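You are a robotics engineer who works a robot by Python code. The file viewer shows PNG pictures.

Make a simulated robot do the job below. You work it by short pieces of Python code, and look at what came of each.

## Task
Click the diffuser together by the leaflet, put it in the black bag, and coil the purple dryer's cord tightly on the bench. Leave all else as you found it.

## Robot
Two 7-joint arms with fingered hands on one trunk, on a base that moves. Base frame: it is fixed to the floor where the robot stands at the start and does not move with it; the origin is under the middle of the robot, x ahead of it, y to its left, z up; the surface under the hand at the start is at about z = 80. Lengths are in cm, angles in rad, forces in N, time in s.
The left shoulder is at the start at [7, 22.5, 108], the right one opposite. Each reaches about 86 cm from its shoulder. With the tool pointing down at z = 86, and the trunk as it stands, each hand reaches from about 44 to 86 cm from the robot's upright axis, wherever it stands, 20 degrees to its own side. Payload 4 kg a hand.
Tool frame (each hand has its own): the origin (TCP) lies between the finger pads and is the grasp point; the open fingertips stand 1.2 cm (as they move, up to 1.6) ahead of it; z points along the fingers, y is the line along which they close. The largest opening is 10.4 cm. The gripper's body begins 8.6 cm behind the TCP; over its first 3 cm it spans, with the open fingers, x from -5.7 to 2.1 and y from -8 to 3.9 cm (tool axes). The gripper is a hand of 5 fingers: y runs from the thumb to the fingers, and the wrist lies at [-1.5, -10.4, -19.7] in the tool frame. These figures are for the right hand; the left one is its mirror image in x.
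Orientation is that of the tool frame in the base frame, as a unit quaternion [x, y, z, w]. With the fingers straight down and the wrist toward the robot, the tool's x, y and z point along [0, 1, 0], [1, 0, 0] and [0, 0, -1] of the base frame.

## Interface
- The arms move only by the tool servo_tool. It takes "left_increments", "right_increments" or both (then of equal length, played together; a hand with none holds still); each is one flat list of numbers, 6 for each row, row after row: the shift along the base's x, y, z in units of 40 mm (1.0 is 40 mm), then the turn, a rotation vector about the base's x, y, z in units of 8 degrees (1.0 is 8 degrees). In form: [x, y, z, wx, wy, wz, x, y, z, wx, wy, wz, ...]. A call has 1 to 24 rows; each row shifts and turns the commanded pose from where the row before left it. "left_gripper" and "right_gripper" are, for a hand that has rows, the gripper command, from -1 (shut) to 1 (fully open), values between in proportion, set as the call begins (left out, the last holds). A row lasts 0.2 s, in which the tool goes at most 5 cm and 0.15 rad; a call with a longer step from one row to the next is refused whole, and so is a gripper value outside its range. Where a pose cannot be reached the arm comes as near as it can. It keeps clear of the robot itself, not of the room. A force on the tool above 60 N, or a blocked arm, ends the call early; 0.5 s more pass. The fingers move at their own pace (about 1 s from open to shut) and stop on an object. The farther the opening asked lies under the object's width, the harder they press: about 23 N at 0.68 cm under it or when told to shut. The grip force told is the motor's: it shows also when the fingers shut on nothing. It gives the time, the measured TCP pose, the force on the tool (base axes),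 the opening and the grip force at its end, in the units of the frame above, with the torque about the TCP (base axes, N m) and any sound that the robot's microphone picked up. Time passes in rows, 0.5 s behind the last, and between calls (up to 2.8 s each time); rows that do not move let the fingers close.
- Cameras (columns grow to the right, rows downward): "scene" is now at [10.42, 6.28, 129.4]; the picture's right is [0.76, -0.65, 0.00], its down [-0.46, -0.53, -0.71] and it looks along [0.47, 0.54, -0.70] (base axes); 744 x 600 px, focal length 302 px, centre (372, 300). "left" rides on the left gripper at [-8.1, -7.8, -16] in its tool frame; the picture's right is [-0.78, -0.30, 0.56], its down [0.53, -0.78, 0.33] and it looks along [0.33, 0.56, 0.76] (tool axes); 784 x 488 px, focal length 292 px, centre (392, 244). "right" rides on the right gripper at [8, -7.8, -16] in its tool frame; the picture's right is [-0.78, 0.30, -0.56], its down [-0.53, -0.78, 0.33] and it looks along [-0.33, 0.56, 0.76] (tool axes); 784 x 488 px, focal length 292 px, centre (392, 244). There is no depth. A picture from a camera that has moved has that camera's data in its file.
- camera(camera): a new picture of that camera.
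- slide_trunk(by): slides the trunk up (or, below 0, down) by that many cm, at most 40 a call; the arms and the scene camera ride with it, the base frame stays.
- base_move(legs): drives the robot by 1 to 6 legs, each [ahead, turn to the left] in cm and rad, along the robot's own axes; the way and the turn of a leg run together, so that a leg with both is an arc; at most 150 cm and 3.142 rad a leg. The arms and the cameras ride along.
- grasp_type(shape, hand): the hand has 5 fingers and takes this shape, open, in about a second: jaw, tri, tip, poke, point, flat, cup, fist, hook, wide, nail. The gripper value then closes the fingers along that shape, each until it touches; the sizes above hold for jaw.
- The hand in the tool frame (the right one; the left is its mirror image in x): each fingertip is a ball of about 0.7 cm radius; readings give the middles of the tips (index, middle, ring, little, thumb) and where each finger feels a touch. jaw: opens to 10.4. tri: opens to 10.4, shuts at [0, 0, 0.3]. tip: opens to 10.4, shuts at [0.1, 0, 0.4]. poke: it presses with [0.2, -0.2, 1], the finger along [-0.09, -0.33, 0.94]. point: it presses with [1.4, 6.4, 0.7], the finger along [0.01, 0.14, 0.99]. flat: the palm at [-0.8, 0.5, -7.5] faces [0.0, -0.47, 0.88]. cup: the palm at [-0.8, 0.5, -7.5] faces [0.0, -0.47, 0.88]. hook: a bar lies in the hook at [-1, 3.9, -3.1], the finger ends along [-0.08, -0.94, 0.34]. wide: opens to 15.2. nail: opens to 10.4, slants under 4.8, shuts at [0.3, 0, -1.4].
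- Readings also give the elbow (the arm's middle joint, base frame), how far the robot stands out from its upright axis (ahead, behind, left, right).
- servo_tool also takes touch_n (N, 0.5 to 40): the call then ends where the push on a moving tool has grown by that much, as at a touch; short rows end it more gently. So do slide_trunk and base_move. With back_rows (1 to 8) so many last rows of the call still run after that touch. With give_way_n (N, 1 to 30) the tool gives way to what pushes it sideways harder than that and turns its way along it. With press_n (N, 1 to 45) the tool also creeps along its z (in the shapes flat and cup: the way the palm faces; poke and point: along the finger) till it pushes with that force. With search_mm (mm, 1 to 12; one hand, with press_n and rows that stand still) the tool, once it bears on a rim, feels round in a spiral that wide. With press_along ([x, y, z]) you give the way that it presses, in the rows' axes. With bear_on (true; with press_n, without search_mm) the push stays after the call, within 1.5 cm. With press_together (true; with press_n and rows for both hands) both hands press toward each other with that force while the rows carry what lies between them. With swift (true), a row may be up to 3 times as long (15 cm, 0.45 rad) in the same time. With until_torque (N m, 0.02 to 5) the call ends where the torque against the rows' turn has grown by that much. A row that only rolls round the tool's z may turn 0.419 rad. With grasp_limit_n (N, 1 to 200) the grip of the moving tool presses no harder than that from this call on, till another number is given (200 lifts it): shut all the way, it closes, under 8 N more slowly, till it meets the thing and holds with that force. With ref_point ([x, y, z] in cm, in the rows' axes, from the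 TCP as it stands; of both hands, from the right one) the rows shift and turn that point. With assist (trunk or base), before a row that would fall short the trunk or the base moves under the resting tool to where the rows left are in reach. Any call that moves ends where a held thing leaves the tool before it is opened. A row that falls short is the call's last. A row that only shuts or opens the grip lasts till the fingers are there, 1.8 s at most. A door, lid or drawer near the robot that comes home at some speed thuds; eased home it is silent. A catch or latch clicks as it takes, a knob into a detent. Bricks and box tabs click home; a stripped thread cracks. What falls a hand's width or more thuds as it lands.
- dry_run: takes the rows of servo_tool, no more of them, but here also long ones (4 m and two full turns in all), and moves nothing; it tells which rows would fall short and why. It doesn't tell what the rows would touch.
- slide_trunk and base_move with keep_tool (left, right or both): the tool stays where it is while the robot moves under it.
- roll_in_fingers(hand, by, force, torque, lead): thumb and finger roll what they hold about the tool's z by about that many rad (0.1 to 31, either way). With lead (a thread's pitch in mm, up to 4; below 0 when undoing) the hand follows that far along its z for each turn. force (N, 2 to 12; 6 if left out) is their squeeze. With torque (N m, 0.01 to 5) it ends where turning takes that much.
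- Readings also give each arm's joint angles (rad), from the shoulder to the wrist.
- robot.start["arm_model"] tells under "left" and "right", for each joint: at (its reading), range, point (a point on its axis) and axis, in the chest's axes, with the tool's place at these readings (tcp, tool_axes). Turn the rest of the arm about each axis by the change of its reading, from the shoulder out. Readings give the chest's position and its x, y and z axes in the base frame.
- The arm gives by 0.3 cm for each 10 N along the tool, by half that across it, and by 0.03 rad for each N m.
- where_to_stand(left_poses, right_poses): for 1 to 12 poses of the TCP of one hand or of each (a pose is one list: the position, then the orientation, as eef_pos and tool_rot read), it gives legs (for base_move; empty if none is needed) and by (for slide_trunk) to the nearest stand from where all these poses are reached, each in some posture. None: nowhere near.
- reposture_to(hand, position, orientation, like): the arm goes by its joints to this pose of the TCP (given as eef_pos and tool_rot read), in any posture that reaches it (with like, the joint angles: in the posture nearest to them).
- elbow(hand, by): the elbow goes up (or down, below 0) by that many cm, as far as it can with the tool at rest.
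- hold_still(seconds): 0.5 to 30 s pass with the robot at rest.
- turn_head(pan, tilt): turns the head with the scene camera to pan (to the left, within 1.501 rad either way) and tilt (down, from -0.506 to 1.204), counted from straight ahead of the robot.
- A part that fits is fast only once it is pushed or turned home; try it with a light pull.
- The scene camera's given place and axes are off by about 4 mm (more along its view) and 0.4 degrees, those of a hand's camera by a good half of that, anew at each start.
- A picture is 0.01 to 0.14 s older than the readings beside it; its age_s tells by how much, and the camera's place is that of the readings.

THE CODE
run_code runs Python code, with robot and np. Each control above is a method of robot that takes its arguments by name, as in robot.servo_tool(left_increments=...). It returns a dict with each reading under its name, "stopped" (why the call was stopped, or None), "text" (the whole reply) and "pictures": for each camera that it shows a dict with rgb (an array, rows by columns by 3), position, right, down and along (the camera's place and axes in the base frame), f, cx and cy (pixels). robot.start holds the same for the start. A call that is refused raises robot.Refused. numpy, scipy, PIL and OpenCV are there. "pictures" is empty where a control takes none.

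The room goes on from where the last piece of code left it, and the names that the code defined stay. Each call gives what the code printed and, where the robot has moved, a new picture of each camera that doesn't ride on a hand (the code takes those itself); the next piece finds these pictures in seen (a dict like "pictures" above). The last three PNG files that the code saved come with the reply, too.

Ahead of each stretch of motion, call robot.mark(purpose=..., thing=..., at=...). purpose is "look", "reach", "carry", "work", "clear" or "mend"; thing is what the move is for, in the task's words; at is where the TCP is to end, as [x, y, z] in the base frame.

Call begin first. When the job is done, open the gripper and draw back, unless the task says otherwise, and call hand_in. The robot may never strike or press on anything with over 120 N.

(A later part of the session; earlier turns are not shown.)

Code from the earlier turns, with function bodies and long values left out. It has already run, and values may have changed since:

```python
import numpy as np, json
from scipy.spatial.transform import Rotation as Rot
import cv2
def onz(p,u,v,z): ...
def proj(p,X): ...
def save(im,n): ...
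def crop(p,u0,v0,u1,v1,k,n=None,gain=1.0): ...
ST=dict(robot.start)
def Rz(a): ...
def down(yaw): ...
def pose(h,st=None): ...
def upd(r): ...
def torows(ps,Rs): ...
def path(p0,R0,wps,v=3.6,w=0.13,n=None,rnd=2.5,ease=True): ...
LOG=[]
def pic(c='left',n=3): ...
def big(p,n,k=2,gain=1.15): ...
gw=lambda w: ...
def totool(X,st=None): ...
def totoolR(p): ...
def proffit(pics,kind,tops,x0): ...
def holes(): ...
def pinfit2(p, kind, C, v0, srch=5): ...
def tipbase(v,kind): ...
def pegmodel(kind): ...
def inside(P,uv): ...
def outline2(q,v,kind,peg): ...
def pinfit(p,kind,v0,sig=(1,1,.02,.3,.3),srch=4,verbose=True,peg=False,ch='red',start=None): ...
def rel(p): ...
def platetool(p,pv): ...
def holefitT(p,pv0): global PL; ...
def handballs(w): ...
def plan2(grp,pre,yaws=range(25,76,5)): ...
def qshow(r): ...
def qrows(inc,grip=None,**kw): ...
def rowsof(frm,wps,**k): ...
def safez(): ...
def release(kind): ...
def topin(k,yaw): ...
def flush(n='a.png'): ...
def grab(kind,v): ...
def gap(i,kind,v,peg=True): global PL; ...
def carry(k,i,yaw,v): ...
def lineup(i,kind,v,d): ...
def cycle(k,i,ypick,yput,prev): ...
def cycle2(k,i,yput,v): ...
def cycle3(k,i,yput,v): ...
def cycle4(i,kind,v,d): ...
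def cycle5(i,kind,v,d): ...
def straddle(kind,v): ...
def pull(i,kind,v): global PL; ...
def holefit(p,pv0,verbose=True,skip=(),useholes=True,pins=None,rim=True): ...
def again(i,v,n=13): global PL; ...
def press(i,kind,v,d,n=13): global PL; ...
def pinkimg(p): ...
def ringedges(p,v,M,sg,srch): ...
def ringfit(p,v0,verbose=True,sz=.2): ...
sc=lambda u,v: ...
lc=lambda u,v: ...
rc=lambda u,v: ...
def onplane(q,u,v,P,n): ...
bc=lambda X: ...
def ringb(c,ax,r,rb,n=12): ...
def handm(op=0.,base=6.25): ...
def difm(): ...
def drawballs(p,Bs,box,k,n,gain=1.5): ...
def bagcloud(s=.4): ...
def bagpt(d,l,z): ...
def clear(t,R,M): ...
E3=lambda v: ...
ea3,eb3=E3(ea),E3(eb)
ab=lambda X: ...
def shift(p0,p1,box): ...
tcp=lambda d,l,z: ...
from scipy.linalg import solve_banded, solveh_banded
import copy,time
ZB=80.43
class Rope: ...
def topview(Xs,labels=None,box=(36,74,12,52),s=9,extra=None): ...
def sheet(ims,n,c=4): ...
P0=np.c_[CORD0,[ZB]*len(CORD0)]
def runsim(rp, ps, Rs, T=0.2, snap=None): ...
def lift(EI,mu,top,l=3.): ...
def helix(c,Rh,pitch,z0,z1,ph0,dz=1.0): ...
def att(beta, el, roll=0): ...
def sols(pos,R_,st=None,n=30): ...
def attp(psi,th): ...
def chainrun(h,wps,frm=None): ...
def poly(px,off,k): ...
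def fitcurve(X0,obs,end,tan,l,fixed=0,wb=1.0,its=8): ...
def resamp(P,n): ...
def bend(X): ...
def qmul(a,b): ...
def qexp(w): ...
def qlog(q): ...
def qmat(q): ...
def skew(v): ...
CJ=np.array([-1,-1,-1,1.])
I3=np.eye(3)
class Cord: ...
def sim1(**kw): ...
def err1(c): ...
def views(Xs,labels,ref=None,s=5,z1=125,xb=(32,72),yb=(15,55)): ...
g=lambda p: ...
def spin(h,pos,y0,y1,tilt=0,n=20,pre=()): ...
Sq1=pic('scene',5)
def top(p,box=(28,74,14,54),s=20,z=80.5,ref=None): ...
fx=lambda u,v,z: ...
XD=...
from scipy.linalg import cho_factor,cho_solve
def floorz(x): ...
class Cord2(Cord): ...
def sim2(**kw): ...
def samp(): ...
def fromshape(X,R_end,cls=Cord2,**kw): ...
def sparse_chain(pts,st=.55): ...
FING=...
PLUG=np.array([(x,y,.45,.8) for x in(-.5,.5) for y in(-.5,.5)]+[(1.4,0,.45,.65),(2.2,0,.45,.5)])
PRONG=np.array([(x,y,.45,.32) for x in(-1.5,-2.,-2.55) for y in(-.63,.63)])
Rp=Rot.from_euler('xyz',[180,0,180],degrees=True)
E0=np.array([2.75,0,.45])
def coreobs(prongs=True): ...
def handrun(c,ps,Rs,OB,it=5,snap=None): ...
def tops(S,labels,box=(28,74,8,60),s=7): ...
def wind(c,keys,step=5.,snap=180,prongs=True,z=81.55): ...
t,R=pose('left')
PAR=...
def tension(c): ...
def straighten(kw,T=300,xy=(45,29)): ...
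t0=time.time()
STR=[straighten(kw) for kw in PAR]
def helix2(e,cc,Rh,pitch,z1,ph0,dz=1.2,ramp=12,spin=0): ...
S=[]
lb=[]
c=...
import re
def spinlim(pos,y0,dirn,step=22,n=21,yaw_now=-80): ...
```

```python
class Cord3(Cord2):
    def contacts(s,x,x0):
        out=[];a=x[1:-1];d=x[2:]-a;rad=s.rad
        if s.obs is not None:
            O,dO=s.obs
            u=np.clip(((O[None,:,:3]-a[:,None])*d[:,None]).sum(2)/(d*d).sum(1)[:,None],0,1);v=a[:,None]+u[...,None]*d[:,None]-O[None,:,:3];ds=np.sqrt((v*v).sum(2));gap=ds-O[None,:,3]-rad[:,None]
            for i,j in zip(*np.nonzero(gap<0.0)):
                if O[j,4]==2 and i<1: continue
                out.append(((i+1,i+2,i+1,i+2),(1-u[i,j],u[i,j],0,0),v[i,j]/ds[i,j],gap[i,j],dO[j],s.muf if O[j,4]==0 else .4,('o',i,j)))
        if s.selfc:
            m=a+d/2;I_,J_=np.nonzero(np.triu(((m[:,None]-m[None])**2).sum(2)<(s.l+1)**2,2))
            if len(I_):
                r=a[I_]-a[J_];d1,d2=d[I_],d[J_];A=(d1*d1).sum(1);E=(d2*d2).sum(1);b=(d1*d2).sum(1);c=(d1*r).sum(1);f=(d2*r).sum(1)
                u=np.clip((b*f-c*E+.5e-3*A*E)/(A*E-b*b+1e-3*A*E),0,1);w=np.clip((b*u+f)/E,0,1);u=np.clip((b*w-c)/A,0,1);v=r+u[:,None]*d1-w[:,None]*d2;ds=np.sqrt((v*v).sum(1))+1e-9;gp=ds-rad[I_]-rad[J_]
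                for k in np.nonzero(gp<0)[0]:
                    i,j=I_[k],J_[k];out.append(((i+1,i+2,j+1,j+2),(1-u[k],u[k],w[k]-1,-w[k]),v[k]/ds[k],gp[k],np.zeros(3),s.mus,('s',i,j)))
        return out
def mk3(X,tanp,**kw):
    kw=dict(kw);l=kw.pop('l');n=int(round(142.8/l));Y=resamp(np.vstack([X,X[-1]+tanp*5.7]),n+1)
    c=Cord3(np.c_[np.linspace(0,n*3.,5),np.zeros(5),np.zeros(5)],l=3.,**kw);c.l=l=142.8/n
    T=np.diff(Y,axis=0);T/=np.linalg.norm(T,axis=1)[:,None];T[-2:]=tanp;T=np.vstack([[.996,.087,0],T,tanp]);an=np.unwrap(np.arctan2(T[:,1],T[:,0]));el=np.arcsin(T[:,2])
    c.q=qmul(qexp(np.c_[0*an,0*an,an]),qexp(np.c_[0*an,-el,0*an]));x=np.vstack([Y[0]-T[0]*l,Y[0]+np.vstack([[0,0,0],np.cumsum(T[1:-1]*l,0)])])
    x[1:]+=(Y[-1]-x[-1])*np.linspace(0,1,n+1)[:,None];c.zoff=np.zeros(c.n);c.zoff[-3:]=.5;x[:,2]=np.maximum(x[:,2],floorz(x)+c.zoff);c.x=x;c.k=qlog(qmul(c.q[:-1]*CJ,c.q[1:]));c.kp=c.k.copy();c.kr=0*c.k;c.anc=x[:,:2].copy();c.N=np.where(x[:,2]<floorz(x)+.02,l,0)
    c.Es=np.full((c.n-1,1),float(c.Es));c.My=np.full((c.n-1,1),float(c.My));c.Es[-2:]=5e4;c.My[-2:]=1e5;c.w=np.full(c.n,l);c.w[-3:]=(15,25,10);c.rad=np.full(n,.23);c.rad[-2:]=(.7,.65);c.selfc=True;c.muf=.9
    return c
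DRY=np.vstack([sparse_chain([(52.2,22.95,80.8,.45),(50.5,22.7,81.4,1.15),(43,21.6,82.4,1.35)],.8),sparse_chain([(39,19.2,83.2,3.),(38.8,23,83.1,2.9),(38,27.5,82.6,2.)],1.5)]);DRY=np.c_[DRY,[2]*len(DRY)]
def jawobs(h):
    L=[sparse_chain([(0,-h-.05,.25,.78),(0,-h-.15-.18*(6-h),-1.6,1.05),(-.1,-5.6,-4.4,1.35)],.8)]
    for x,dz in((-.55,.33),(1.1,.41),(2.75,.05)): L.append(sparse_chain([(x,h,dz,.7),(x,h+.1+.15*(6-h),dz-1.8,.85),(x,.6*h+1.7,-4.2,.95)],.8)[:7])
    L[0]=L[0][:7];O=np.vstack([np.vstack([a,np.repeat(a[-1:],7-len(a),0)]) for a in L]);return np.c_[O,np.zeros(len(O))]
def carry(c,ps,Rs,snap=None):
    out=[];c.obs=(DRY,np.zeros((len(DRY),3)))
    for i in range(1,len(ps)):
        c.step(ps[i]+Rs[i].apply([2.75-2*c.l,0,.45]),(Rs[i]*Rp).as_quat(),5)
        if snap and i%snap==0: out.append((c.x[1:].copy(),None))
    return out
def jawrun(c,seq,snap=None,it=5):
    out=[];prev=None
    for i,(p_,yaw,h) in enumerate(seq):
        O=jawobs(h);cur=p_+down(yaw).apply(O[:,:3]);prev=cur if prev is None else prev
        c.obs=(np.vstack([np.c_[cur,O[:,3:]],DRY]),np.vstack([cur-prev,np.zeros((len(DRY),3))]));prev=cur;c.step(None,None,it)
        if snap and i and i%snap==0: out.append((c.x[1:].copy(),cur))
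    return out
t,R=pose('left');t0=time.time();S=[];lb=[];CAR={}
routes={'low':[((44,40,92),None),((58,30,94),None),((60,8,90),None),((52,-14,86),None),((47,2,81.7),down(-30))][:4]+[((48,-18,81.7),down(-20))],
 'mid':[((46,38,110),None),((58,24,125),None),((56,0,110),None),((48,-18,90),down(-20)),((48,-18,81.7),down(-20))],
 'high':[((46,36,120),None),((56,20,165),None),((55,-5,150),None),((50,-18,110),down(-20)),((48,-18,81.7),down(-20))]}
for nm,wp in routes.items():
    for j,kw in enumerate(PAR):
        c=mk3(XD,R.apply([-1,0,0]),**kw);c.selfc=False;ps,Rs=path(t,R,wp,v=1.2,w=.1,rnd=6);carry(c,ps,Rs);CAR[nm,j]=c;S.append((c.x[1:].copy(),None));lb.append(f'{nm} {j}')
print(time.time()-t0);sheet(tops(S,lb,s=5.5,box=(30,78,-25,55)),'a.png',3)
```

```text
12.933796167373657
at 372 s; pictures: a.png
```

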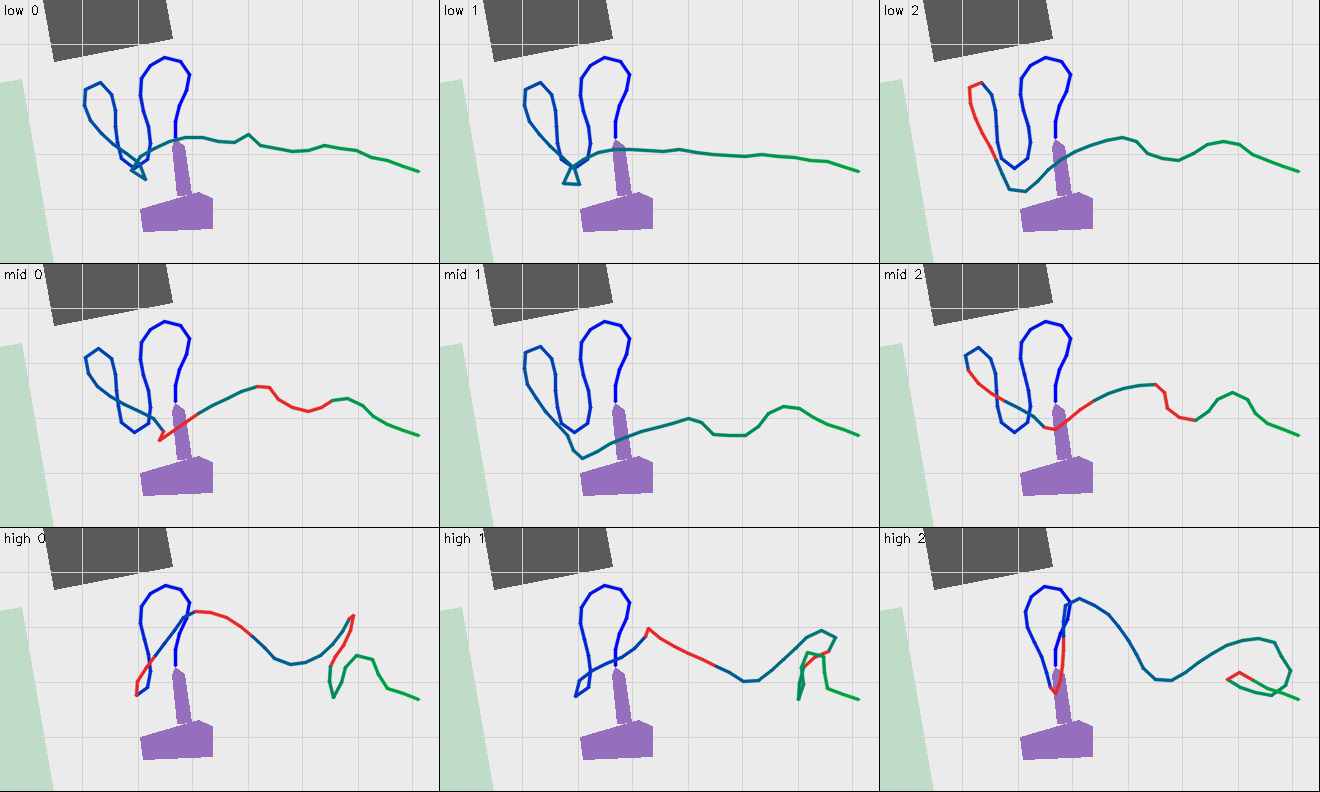

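```python
t,R=pose('left');t0=time.time();S=[];lb=[];CAR={};V=[]
upw=[((42,39,105),attp(-60,20)),((50,35,150),attp(0,65)),((50,30,185),att(-20,10)),((47,24,212),att(-20,35))]
def lasso(k):
    if k==0: return [((49,8,217),att(-35,45)),((58,-20,197),att(-50,35)),((62,-45,172),att(-60,20)),((62,-55,147),att(-60,0)),((51,-52,126),attp(0,55)),((44,-30,108),attp(20,25)),((44,-12,90),attp(50,0)),((45,-4,83),down(60)),((47,3,81.7),down(65))]
    if k==1: return [((49,8,217),att(-35,45)),((58,-25,197),att(-50,35)),((63,-48,168),att(-60,20)),((64,-56,140),att(-60,0)),((58,-54,118),attp(0,55)),((47,-36,102),attp(20,25)),((44,-16,88),attp(50,0)),((45,-6,83),down(60)),((47,3,81.7),down(65))]
TOP={}
for j,kw in enumerate(PAR):
    c=mk3(XD,R.apply([-1,0,0]),**kw);c.selfc=False;ps,Rs=path(t,R,upw+lasso(0)[:1],v=1.5,w=.1,rnd=6);carry(c,ps,Rs);TOP[j]=c;print(c.F[2].round(0));V.append(c.x[1:].copy())
for k in (0,1):
    for j in range(3):
        c=copy.deepcopy(TOP[j]);w=lasso(k);ps,Rs=path(np.array(w[0][0],float),w[0][1],w[1:],v=1.3,w=.1,rnd=8);carry(c,ps,Rs);CAR[k,j]=c;S.append((c.x[1:].copy(),None));lb.append(f'{k} {j}')
print(time.time()-t0);sheet(tops(S,lb,s=5,box=(30,90,-65,40)),'a.png',3);sheet(views(V,'012',None,s=3,z1=222,xb=(35,70),yb=(0,40)),'b.png',3)
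```

```text
[ -6. -28. 156.]
[ -4. -23. 121.]
[ -6. -30. 173.]
14.431615352630615
at 372 s; pictures: a.png, b.png
```

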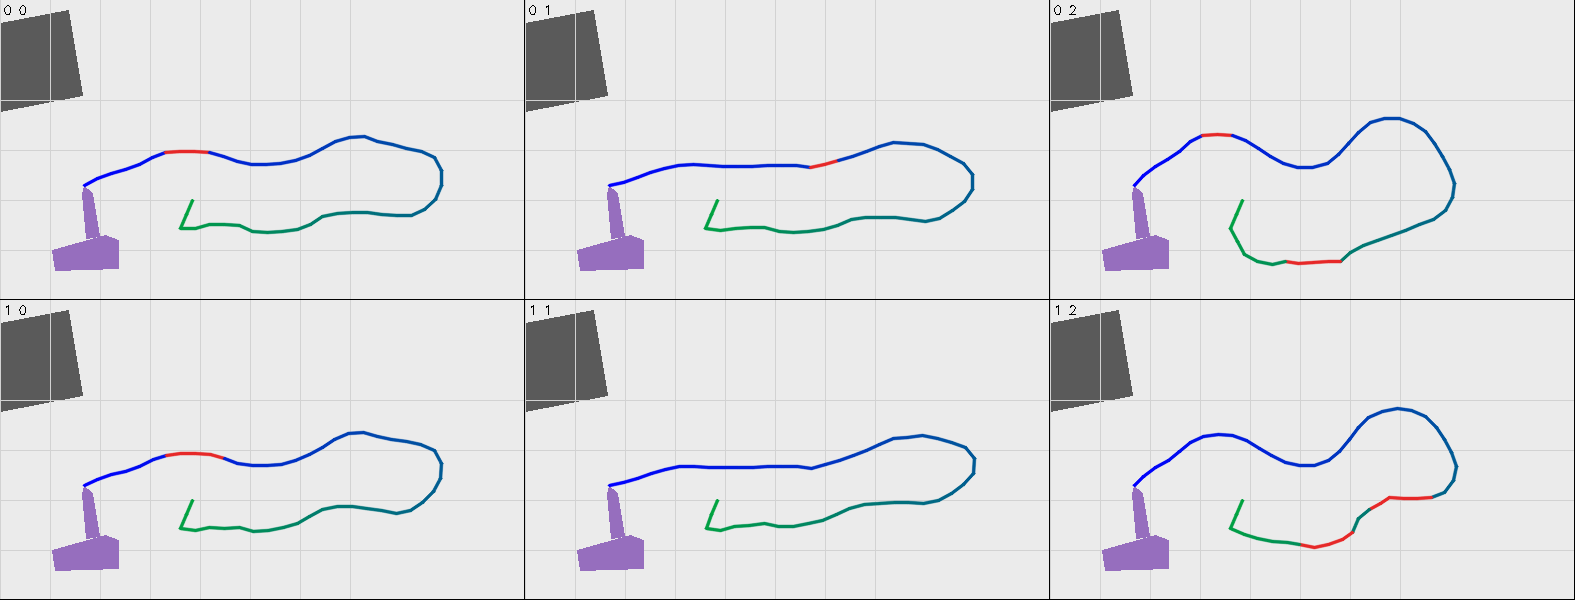

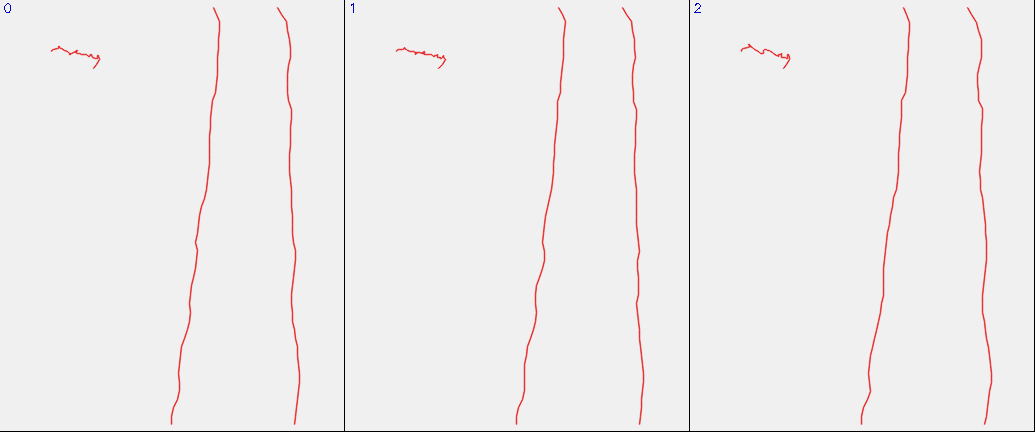

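```python
def seg(a,b,n): return [(a[0]+(b[0]-a[0])*f,a[1]+(b[1]-a[1])*f,a[2]+(b[2]-a[2])*f) for f in (np.arange(n)+1)/n]
def windseq(c,h=5.2,Z=81.3,strokes=(450,360,360,300),W=((48,1),(48,2),(49,6),(52,12)),step=4.):
    e=c.x[-3];ax=c.x[-3]-c.x[-1];yaw=np.degrees(np.arctan2(ax[1],ax[0]))%360;ax=ax/np.linalg.norm(ax)
    Vp=e+1.0*ax;p0=Vp-down(yaw).apply([.28,h,0]);p0[2]=Z
    cur=(p0+[0,0,2.5],yaw,h);sq=[cur];marks=[]
    def to(nx,n):
        nonlocal cur;sq.extend(seg(cur,nx,n));cur=nx
    to((p0,yaw,h),10)
    for k,(a,w) in enumerate(zip(strokes,W)):
        to((np.array([*w,Z]),cur[1]-a,h),int(a/step));marks.append(len(sq))
        to((cur[0],cur[1],h-1.0),5);to((cur[0]+[0,0,3.5],cur[1],h-1.0),10);sq.extend([cur]*6);marks.append(len(sq))
        if k<len(strokes)-1:
            to((cur[0]-[0,0,3.5],cur[1],h-1.0),10);to((cur[0],cur[1],h),5)
    return sq,marks
def runmarks(c,sq,marks):
    out=[];prev=None
    for i,(p_,yaw,h) in enumerate(sq):
        O=jawobs(h);cur=p_+down(yaw).apply(O[:,:3]);prev=cur if prev is None else prev
        c.obs=(np.vstack([np.c_[cur,O[:,3:]],DRY]),np.vstack([cur-prev,np.zeros((len(DRY),3))]));prev=cur;c.step(None,None,5)
        if i+1 in marks: out.append((c.x[1:].copy(),cur))
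    return out
t0=time.time();S=[]
for j in range(3):
    c=copy.deepcopy(CAR[0,j]);c.selfc=True;c.obs=None
    for k in range(8): c.step(None,None,5)
    sq,marks=windseq(c);marks=[11,56]+marks[:1]+marks[1::2]
    S+=runmarks(c,sq,marks)
print(time.time()-t0);sheet(tops(S,['']*len(S),s=5,box=(34,72,-22,26)),'a.png',7)
```

```text
33.574957847595215
at 372 s; pictures: a.png
```

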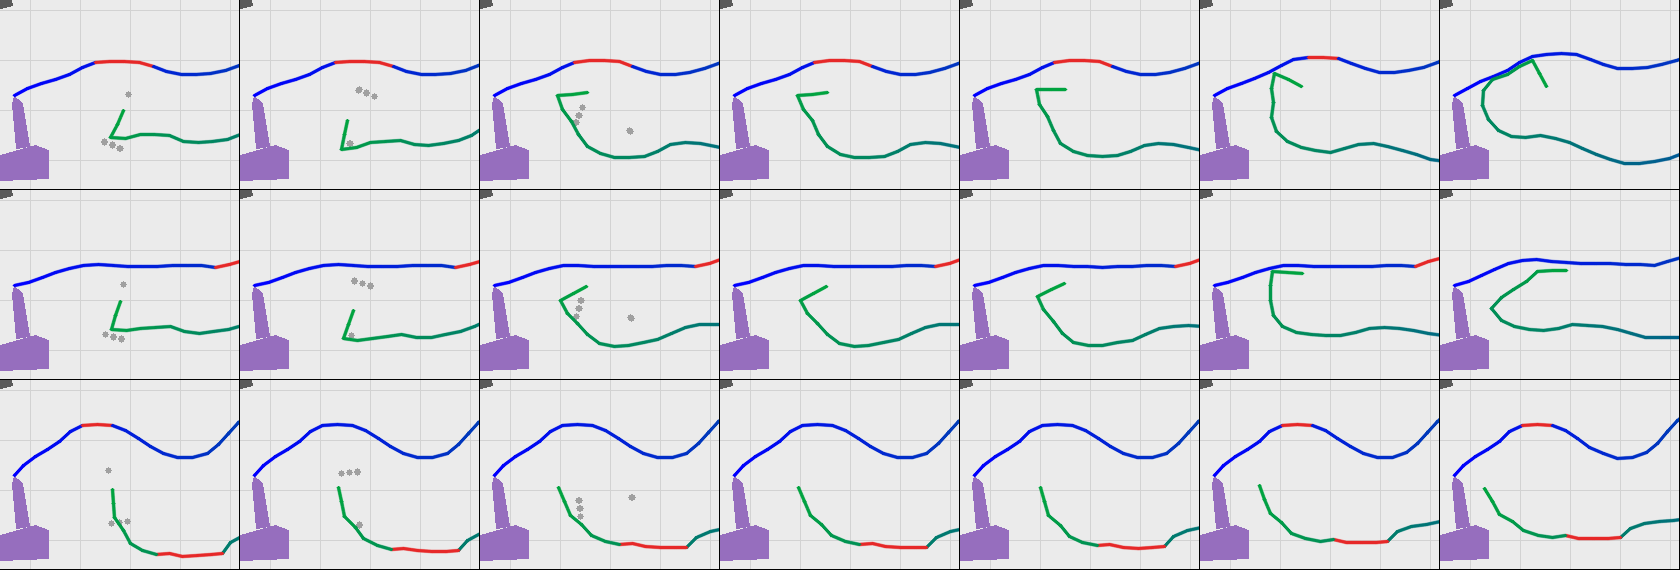

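```python
import textwrap,types
def step3(s,end=None,qe=None,it=6,pins=()):
    n,l,dt=s.n,s.l,s.dt;x0=s.x;xp=x0+s.v*dt;x=x0.copy();q=s.q.copy();m=s.w/981/dt**2;kf=s.kf;ks=2e4;k00=s.k;cb=s.db/dt/l;KB=1e7;zf=floorz(x0)+s.zoff;kc=s.kc
    if end is not None: q[-1]=qe
    for k_ in range(it):
        Rm=qmat(q);t=Rm[:-1,:,0];c=x[1:]-x[:-1]-l*t;F=ks*c;S=skew(t)*l
        dq=qmul(q[:-1]*CJ,q[1:]);k=qlog(dq);Mp,f=s.mom(k);M=Mp+s.Ep/l*s.g*(k-s.kr)+cb*(k-k00)
        Rh=qmat(qmul(q[:-1],qexp(k/2)));Mw=np.einsum('nij,nj->ni',Rh,M);Kd=s.g*(s.Es*f+s.Ep)/l+cb;Kw=(Rh*Kd[:,None,:])@Rh.transpose(0,2,1)
        g=np.zeros((n,6));D=np.zeros((n,6,6));O=np.zeros((n-1,6,6))
        g[:,:3]=m[:,None]*(x-xp+.05*(x-x0));g[:,2]+=s.w;g[:-1,:3]-=F;g[1:,:3]+=F;g[:-1,3:]+=-l*np.cross(t,F)-Mw;g[1:,3:]+=Mw
        pen=np.maximum(zf-x[:,2],0);g[:,2]-=kf*pen;dd=x[:,:2]-s.anc;kt=s.mu*s.N/np.maximum(np.sqrt((dd*dd).sum(1)),.03);g[:,:2]+=kt[:,None]*dd
        D[:,0,0]=D[:,1,1]=1.05*m+kt;D[:,2,2]=1.05*m+kf*(pen>0);D[:-1,:3,:3]+=ks*I3;D[1:,:3,:3]+=ks*I3
        P_=I3-t[:,:,None]*t[:,None,:];Ft=(s.F*t).sum(1);Fp=np.sqrt(np.maximum((s.F**2).sum(1)-Ft**2,0))
        D[:-1,3:,3:]+=(ks*l*l+l*(np.maximum(Ft,0)+.3*Fp))[:,None,None]*P_+Kw;D[1:,3:,3:]+=Kw;D[:,3:,3:]+=2.*I3
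        D[:-1,3:,:3]+=ks*S;D[:-1,:3,3:]-=ks*S;O[:,:3,:3]=-ks*I3;O[:,:3,3:]=ks*S;O[:,3:,3:]=-Kw
        D[0]+=1e10*np.eye(6)
        if end is not None: D[-1,:3,:3]+=KB*I3;g[-1,:3]+=KB*(x[-1]-end);D[-1,3:,3:]+=1e11*I3
        cs=s.contacts(x,x0) if (s.selfc or s.obs is not None) else []
        if cs:
            H=np.zeros((n,6,n,6));i=np.arange(n);H[i,:,i,:]=D;H[i[1:],:,i[:-1],:]=O
            idx=np.array([c_[0] for c_ in cs]);w=np.array([c_[1] for c_ in cs]);nn=np.array([c_[2] for c_ in cs]);gap=np.array([c_[3] for c_ in cs]);dO=np.array([c_[4] for c_ in cs]);mu=np.array([c_[5]*s.ca.get(c_[6],0) for c_ in cs])
            rl=np.einsum('cj,cjk->ck',w,(x-x0)[idx])-dO;rl-=(rl*nn).sum(1)[:,None]*nn;ktc=mu/np.maximum(np.sqrt((rl*rl).sum(1)),.02)
            fc=kc*gap[:,None]*nn+ktc[:,None]*rl;NN=nn[:,:,None]*nn[:,None,:];Kc=kc*NN+ktc[:,None,None]*(I3-NN)
            Wm=np.zeros((len(cs),n));np.add.at(Wm,(np.arange(len(cs))[:,None],idx),w);g[:,:3]+=Wm.T@fc
            H[:,:3,:,:3]+=np.einsum('ci,cab->iabc',Wm,Kc).dot(Wm).transpose(0,1,3,2)
            du=cho_solve(cho_factor(H.reshape(6*n,6*n),lower=True,check_finite=False,overwrite_a=True),-g.ravel(),check_finite=False).reshape(n,6)
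        else:
            A=np.zeros(12*6*n);A[s.iD]=D[s.md];A[s.iO]=O.ravel()
            du=solveh_banded(A.reshape(12,-1),-g.ravel(),lower=True,check_finite=False).reshape(n,6)
        s.F=ks*(c+np.diff(du[:,:3],axis=0)+np.einsum('nij,nj->ni',S,du[:-1,3:]))
        du*=min(1,.25/(np.abs(du[:,3:]).max()+1e-9),(.2 if s.selfc else 9)/(np.abs(du[:,:3]).max()+1e-9));x=x+du[:,:3];q=qmul(qexp(du[:,3:]),q)
        x[:,2]=np.where(pen>0,x[:,2],np.maximum(x[:,2],zf-.0005))
    s.ca={c_[6]:min(-kc*c_[3],400) for c_ in cs}
    s.q=q/np.sqrt((q*q).sum(1))[:,None];k=qlog(qmul(q[:-1]*CJ,q[1:]));Mp,f=s.mom(k);s.kp=k-Mp/(s.Es/l*s.g);s.k=k
    s.N=.5*s.N+.5*np.minimum(kf*np.maximum(zf-x[:,2],0),100);s.N[x[:,2]>zf+.02]=0
    dd=x[:,:2]-s.anc;r=np.linalg.norm(dd,axis=1);s.anc=x[:,:2]-dd*(np.minimum(1,.03/np.maximum(r,1e-9))*(s.N>0))[:,None]
    s.v=(x-x0)/dt;s.x=x
Cord3.step=step3;Cord3.kf=6000.;Cord3.kc=5000.
def jawobs(h):
    L=[sparse_chain([(0,-h-.05,.3,.78),(0,-h-.15-.18*(6-h),-1.6,1.05),(-.1,-5.6,-4.4,1.35)],.6)]
    for x,dz in((-.55,.28),(1.1,.4),(2.75,.22)): L.append(sparse_chain([(x,h,dz,.7),(x,h+.1+.15*(6-h),dz-1.8,.8),(x,.6*h+1.7,-4.2,.9)],.55))
    O=np.vstack([a[:6] for a in L]);return np.c_[O,np.zeros(len(O))]
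def lasso2(): return [((49,8,217),att(-35,45)),((60,-20,197),att(-50,35)),((65,-45,172),att(-60,20)),((65,-55,147),att(-60,0)),((53,-52,126),attp(-30,55)),((45,-30,108),attp(-90,25)),((45,-14,90),attp(-150,0)),((46,-6,83),down(-185)),((47,2,81.7),down(-185))]
t0=time.time();S=[]
for j in range(3):
    c=copy.deepcopy(TOP[j]);w=lasso2();ps,Rs=path(np.array(w[0][0],float),w[0][1],w[1:],v=1.3,w=.1,rnd=8);carry(c,ps,Rs);c.selfc=True;c.obs=None
    for k in range(8): c.step(None,None,5)
    CAR[2,j]=copy.deepcopy(c)
    sq,marks=windseq(c,h=4.6,strokes=(390,360,360,200),step=3.);marks=[11,71]+marks[:1]+marks[1::2]
    S+=runmarks(c,sq,marks)
print(time.time()-t0);sheet(tops(S,['']*len(S),s=5,box=(34,72,-22,26)),'a.png',7)
```

```text
62.56708765029907
at 372 s; pictures: a.png
```

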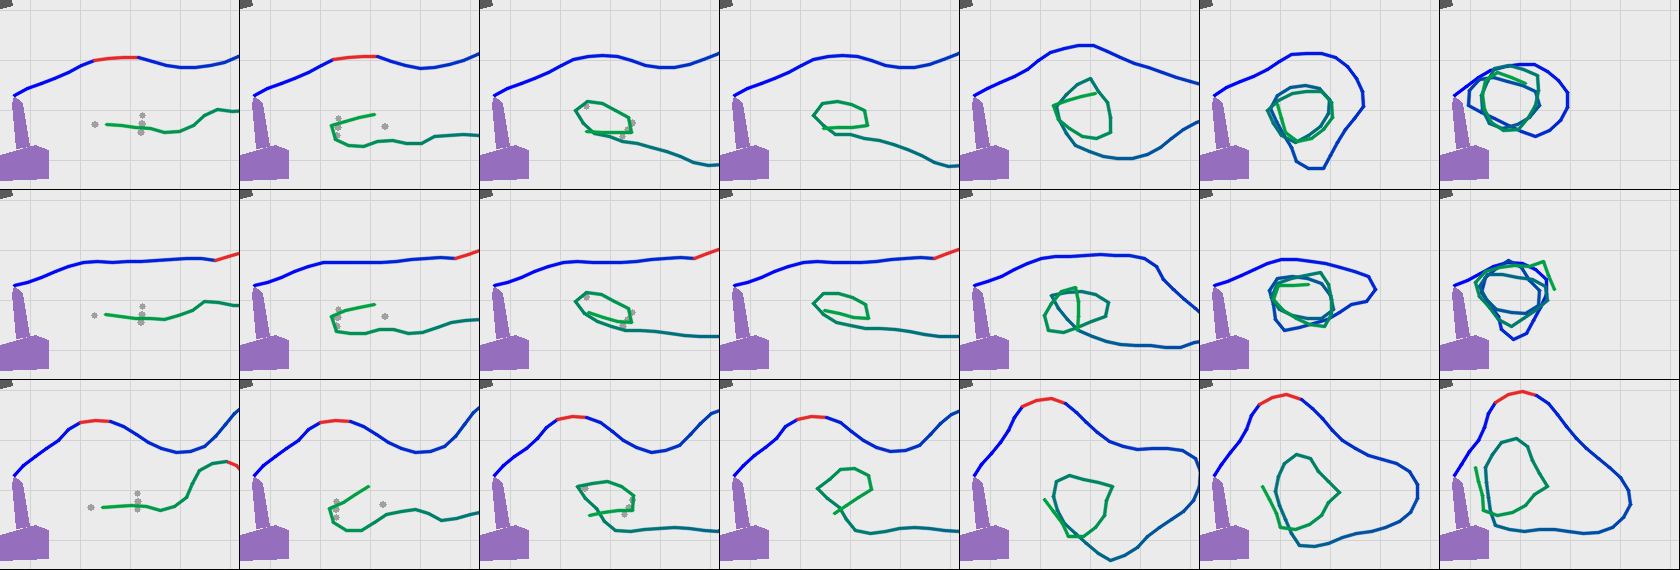

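```python
def both(wl,wr,n,vr=3.8,**k):
    ps,Rs=path(*pose('left'),wl,n=n,**k);pr,Rr=path(*pose('right'),wr,v=vr);pr=pr+[pr[-1]]*(len(ps)-len(pr));Rr=Rr+[Rr[-1]]*(len(Rs)-len(Rr))
    return torows(ps,Rs),torows(pr,Rr)
wl=[((38,40,100),attp(-65,10)),((46,37,135),attp(-25,45)),((50,35,158),attp(5,70)),((50,31,188),att(-20,12))]
wr=[((44,-20,135),None),((33,-48,122),down(0))]
a,b=both(wl,wr,24,rnd=8);print(len(a),len(b))
print(robot.dry_run(left_increments=a,right_increments=b)['text'])
print(np.abs(np.array(a).reshape(-1,6)).max(0))
```

```text
144 144
right hand would fall short: row 9, 10, 11, 12, 13, 14, 15, 16, 17, 18, 19 (row 9: joint 4 at its end (1 is at the shoulder); short by 3.1 cm and 0.0 rad; another posture of the arm reaches the last pose; with assist the robot looks for a place from which the rows are in reach)
left fingertips at the last pose, as now bent (base frame): [[51.7, 31.8, 188.3], [46.9, 35.7, 186.2], [46.7, 36.2, 184.4], [46.6, 36.5, 183.1], [48.6, 29.9, 187.8]]
right fingertips at the last pose, as now bent (base frame): [[38.8, -47.6, 121.7], [38.9, -49.3, 121.6], [38.9, -51.0, 122.0], [38.7, -52.5, 123.9], [27.1, -48.2, 121.8]]
[0.27 0.16 1.2  0.64 0.42 0.76]
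at 372 s; pictures: scene
```

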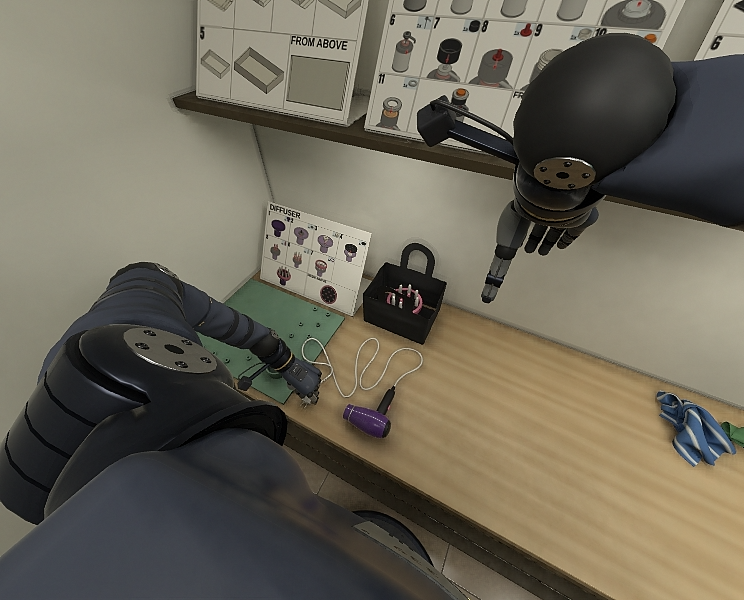

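```python
wr=[((53,-22,132),down(30)),((38,-49,118),down(80))]
a,b=both(wl,wr,24,rnd=8)
txt=robot.dry_run(left_increments=a,right_increments=b)['text'];print(txt.split('\n')[0])
def both_go(wl,wr,n,**k):
    a,b=both(wl,wr,n,**k);r=None
    for i in range(0,len(a),144):
        r=upd(robot.servo_tool(left_increments=a[i:i+144],right_increments=b[i:i+144]));LOG.append(r['text']);qshow(r)
        if r['stopped']: break
    return r
if txt.startswith('every'):
    robot.mark(purpose='work',thing="purple dryer's cord (lift it to draw out the old bends)",at=[50,31,188])
    r=both_go(wl,wr,34,rnd=8,vr=3.4)
    print(ST['left_joint angles'],ST['left_elbow'],ST['right_eef_pos'],ST['right_elbow'])
    Lu1=pic('left',3);Su1=pic('scene',4);Ru1=pic('right',4);big(Lu1,'a.png');big(Ru1,'b.png')
```

```text
right hand would fall short: row 12, 13, 14, 15, 16, 17, 18, 19, 20 (row 12: joint 7 at its end (1 is at the shoulder); short by 3.3 cm and 0.087 rad; another posture of the arm reaches the last pose; with assist the robot looks for a place from which the rows are in reach)
at 372 s; pictures: scene
```

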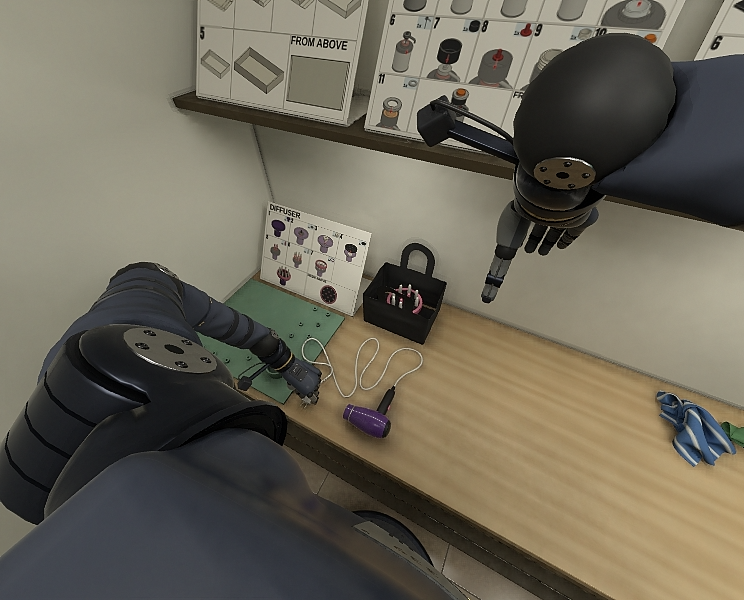

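```python
print(ST['right_joint angles'],ST['right_elbow'])
for wr in ([((53,-20,122),down(15)),((38,-48,108),down(30))],[((53,-18,118),down(30)),((36,-46,104),down(70))],[((54,-22,128),down(0)),((38,-52,114),down(-10))],[((54,-20,116),down(10)),((33,-48,102),down(60))]):
    a,b=both(wl,wr,24,rnd=8);print(wr[-1][0],robot.dry_run(left_increments=a,right_increments=b)['text'].split('\n')[0][:200])
```

```text
[1.981, 0.124, -1.463, 1.859, -1.773, 1.71, -1.435] [43.88, -24.24, 157.51]
(38, -48, 108) every row is in reach
(36, -46, 104) right hand would fall short: row 14, 15, 16, 17, 18, 19, 20, 21 (row 14: joint 7 at its end (1 is at the shoulder); short by 3.0 cm and 0.07 rad; another posture of the arm reaches the last pose; with
(38, -52, 114) every row is in reach
(33, -48, 102) right hand would fall short: row 16 (row 16: joint 7 at its end (1 is at the shoulder); short by 1.6 cm and 0.035 rad; another posture of the arm reaches the last pose; with assist the robot looks for
at 372 s; pictures: scene
```

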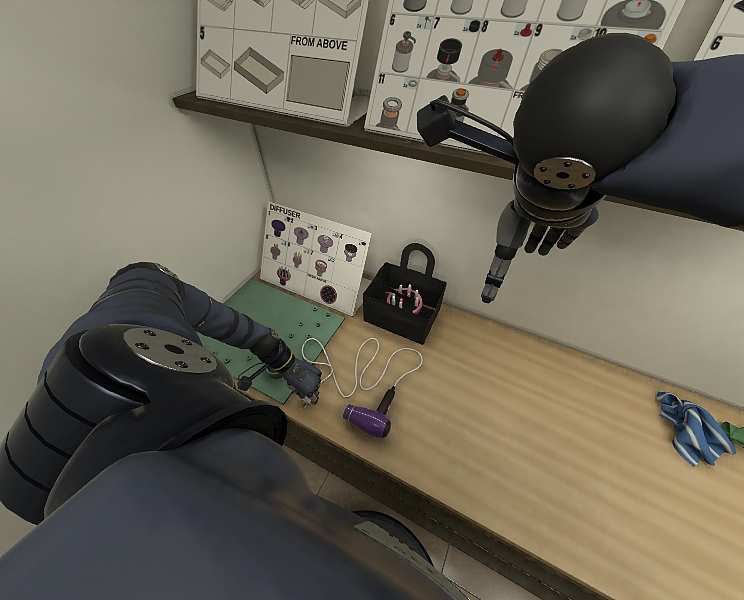

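```python
wr=[((53,-20,122),down(15)),((38,-48,108),down(30))]
robot.mark(purpose='work',thing="purple dryer's cord (lift it to draw out the old bends)",at=[50,31,188])
r=both_go(wl,wr,34,rnd=8,vr=3.4)
print(ST['left_joint angles'],ST['left_elbow'],ST['right_eef_pos'],ST['right_elbow'])
Lu1=pic('left',3);Su1=pic('scene',4);big(Lu1,'a.png');crop(Su1,180,0,480,460,2.5,'b.png')
```

```text
t=378.8 pos=[49.91, 34.87, 158.05] F=[-1.0, -0.3, -0.5] w=2.42 gf=9.4 ['left_touch: [[-0.02, 1.41, 0.42], -, -, -, [-0.02, -1.24, 0.16]]']
t=381.4 pos=[50.1, 31.14, 187.87] F=[0.8, -0.3, -1.0] w=2.42 gf=9.2 ['left_touch: [[0.01, 1.4, 0.39], -, -, -, [-0.03, -1.32, 0.21]]']
[2.011, 1.075, -0.627, 1.662, 1.37, -1.169, 1.913] [28.01, 50.83, 152.35] [38.05, -48.07, 108.03] [20.16, -51.85, 156.95]
at 383 s; pictures: scene, a.png, b.png
```

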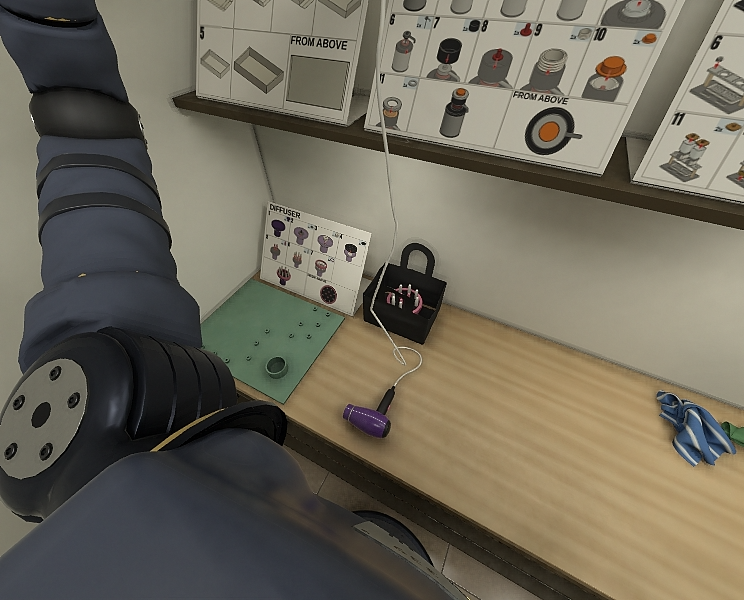

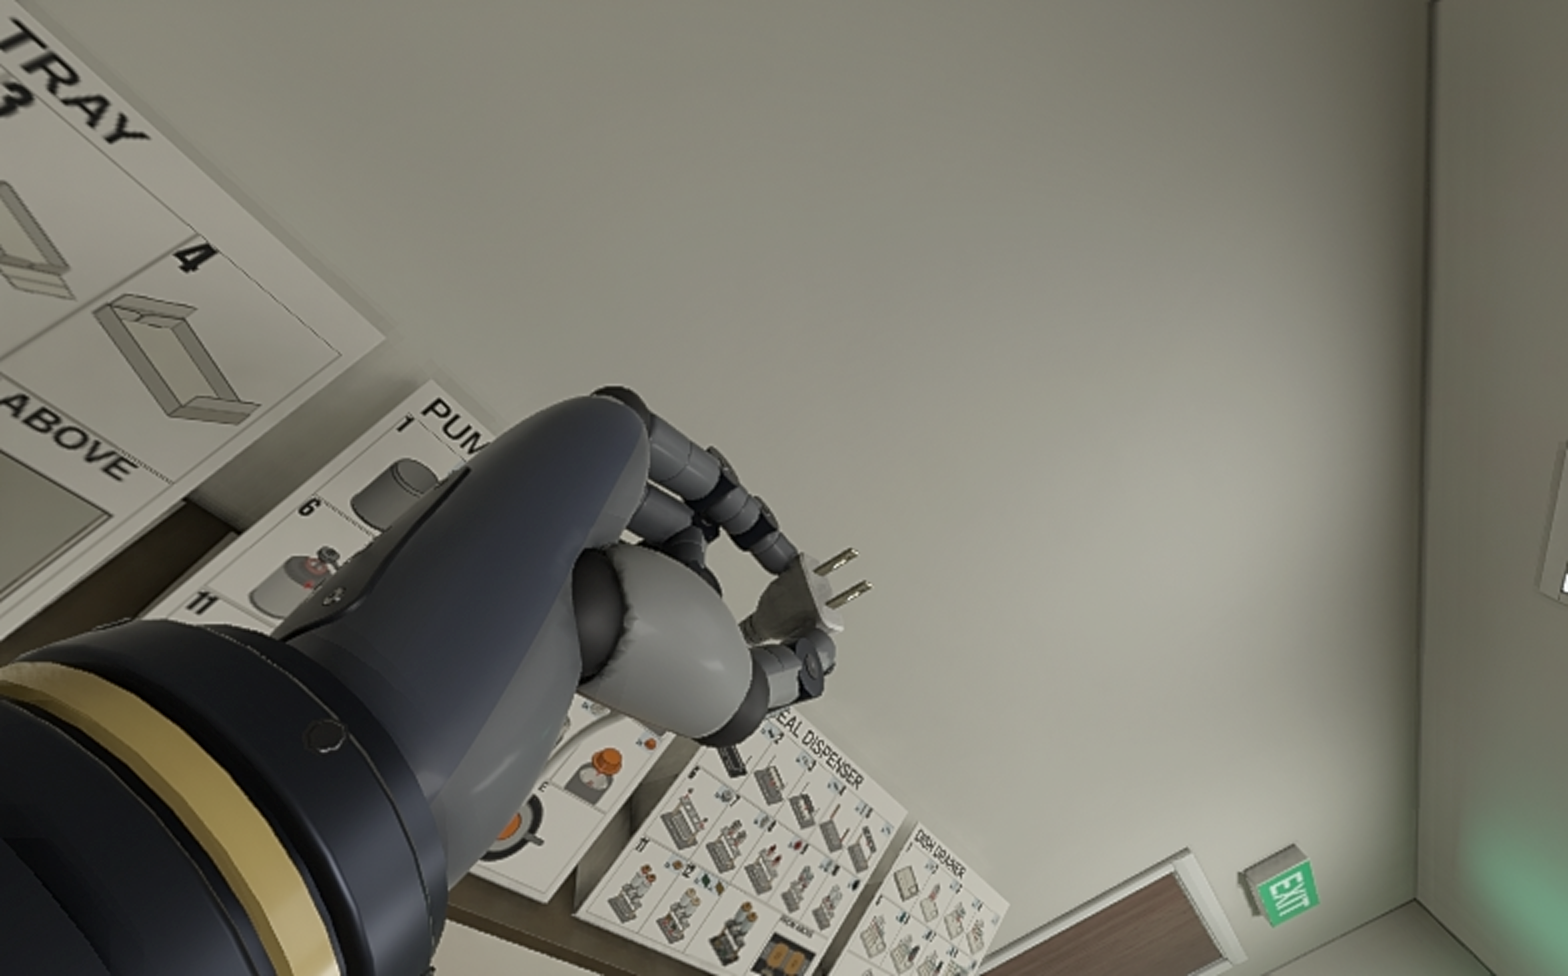

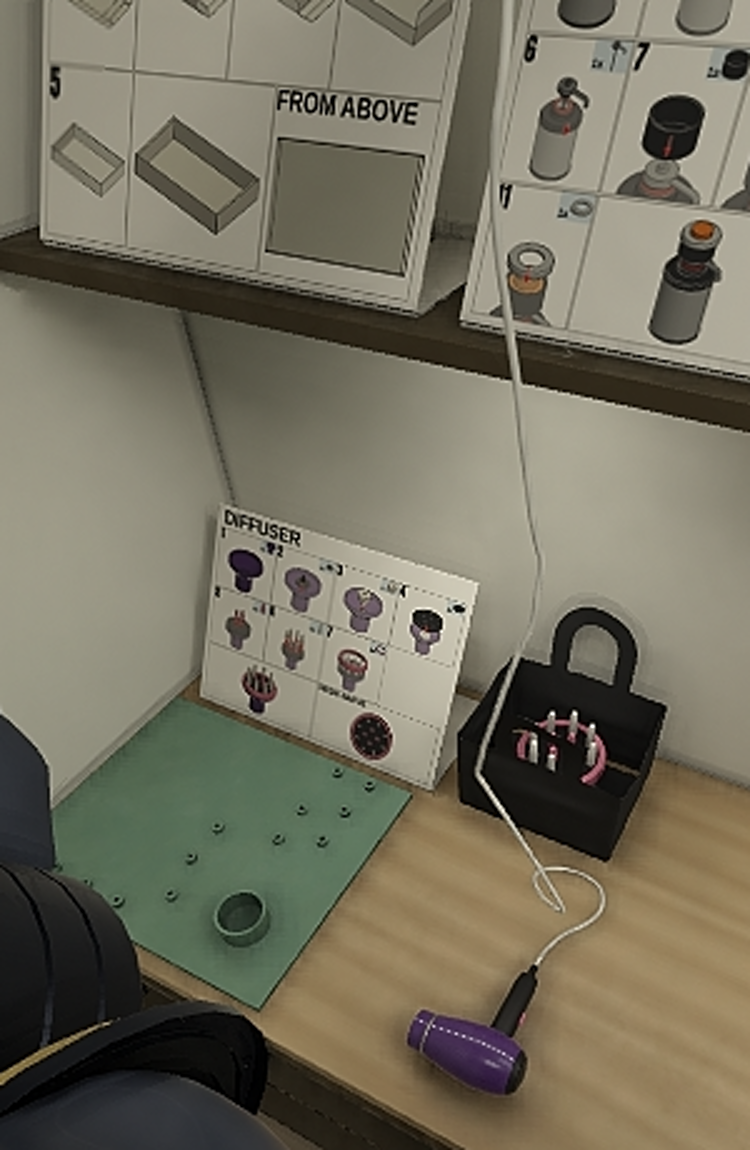

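```python
q=rel(Lu1);print([ab(onplane(q,u/2,v/2,95*ea3,ea3)) for u,v in((1432,5),(1425,450),(1418,897))]);zc=onplane(q,1425/2,225,95*ea3,ea3)[2];print(ab(onz(q,1538/2,595/2,zc-4)),ab(onz(q,1565/2,450/2,zc-4)))
qS=rel(Su1);t0=time.time();ims=[crop(Su1,340,150,450,400,4)];UP={}
t_,R_=pose('left',Sq1['st'])
for j,kw in enumerate(PAR+[dict(l=3.,Es=10000,My=150,mu=.7,ty=.7,Ep=100),dict(l=3.,Es=1500,My=150,mu=.7,ty=.7,Ep=0)]):
    c=mk3(XD,R_.apply([-1,0,0]),**kw);c.selfc=False;ps,Rs=path(t_,R_,wl,v=1.5,w=.1,rnd=8);carry(c,ps+ps[-1:]*5,Rs+Rs[-1:]*5);UP[j]=c
    im=crop(Su1,340,150,450,400,4).copy();cv2.polylines(im,[((proj(qS,c.curve(200))-(340,150))*4).astype(np.int32)],False,(255,0,0),1,cv2.LINE_AA);ims.append(im)
save(np.hstack([im[:,60:380] for im in ims]),'a.png');print(time.time()-t0)
r=upd(robot.hold_still(seconds=2));print(r['left_mean force'])
```

```text
[array([ 95. ,   4.7, 259.9]), array([ 95. , -54.1, 260.1]), array([  95. , -258.8,  261.1])]
[ 78.4 -68.1 256.1] [ 78.5 -40.9 256.1]
5.175025224685669
[0.0, 0.07, -0.64]
at 385 s; pictures: scene, a.png
```

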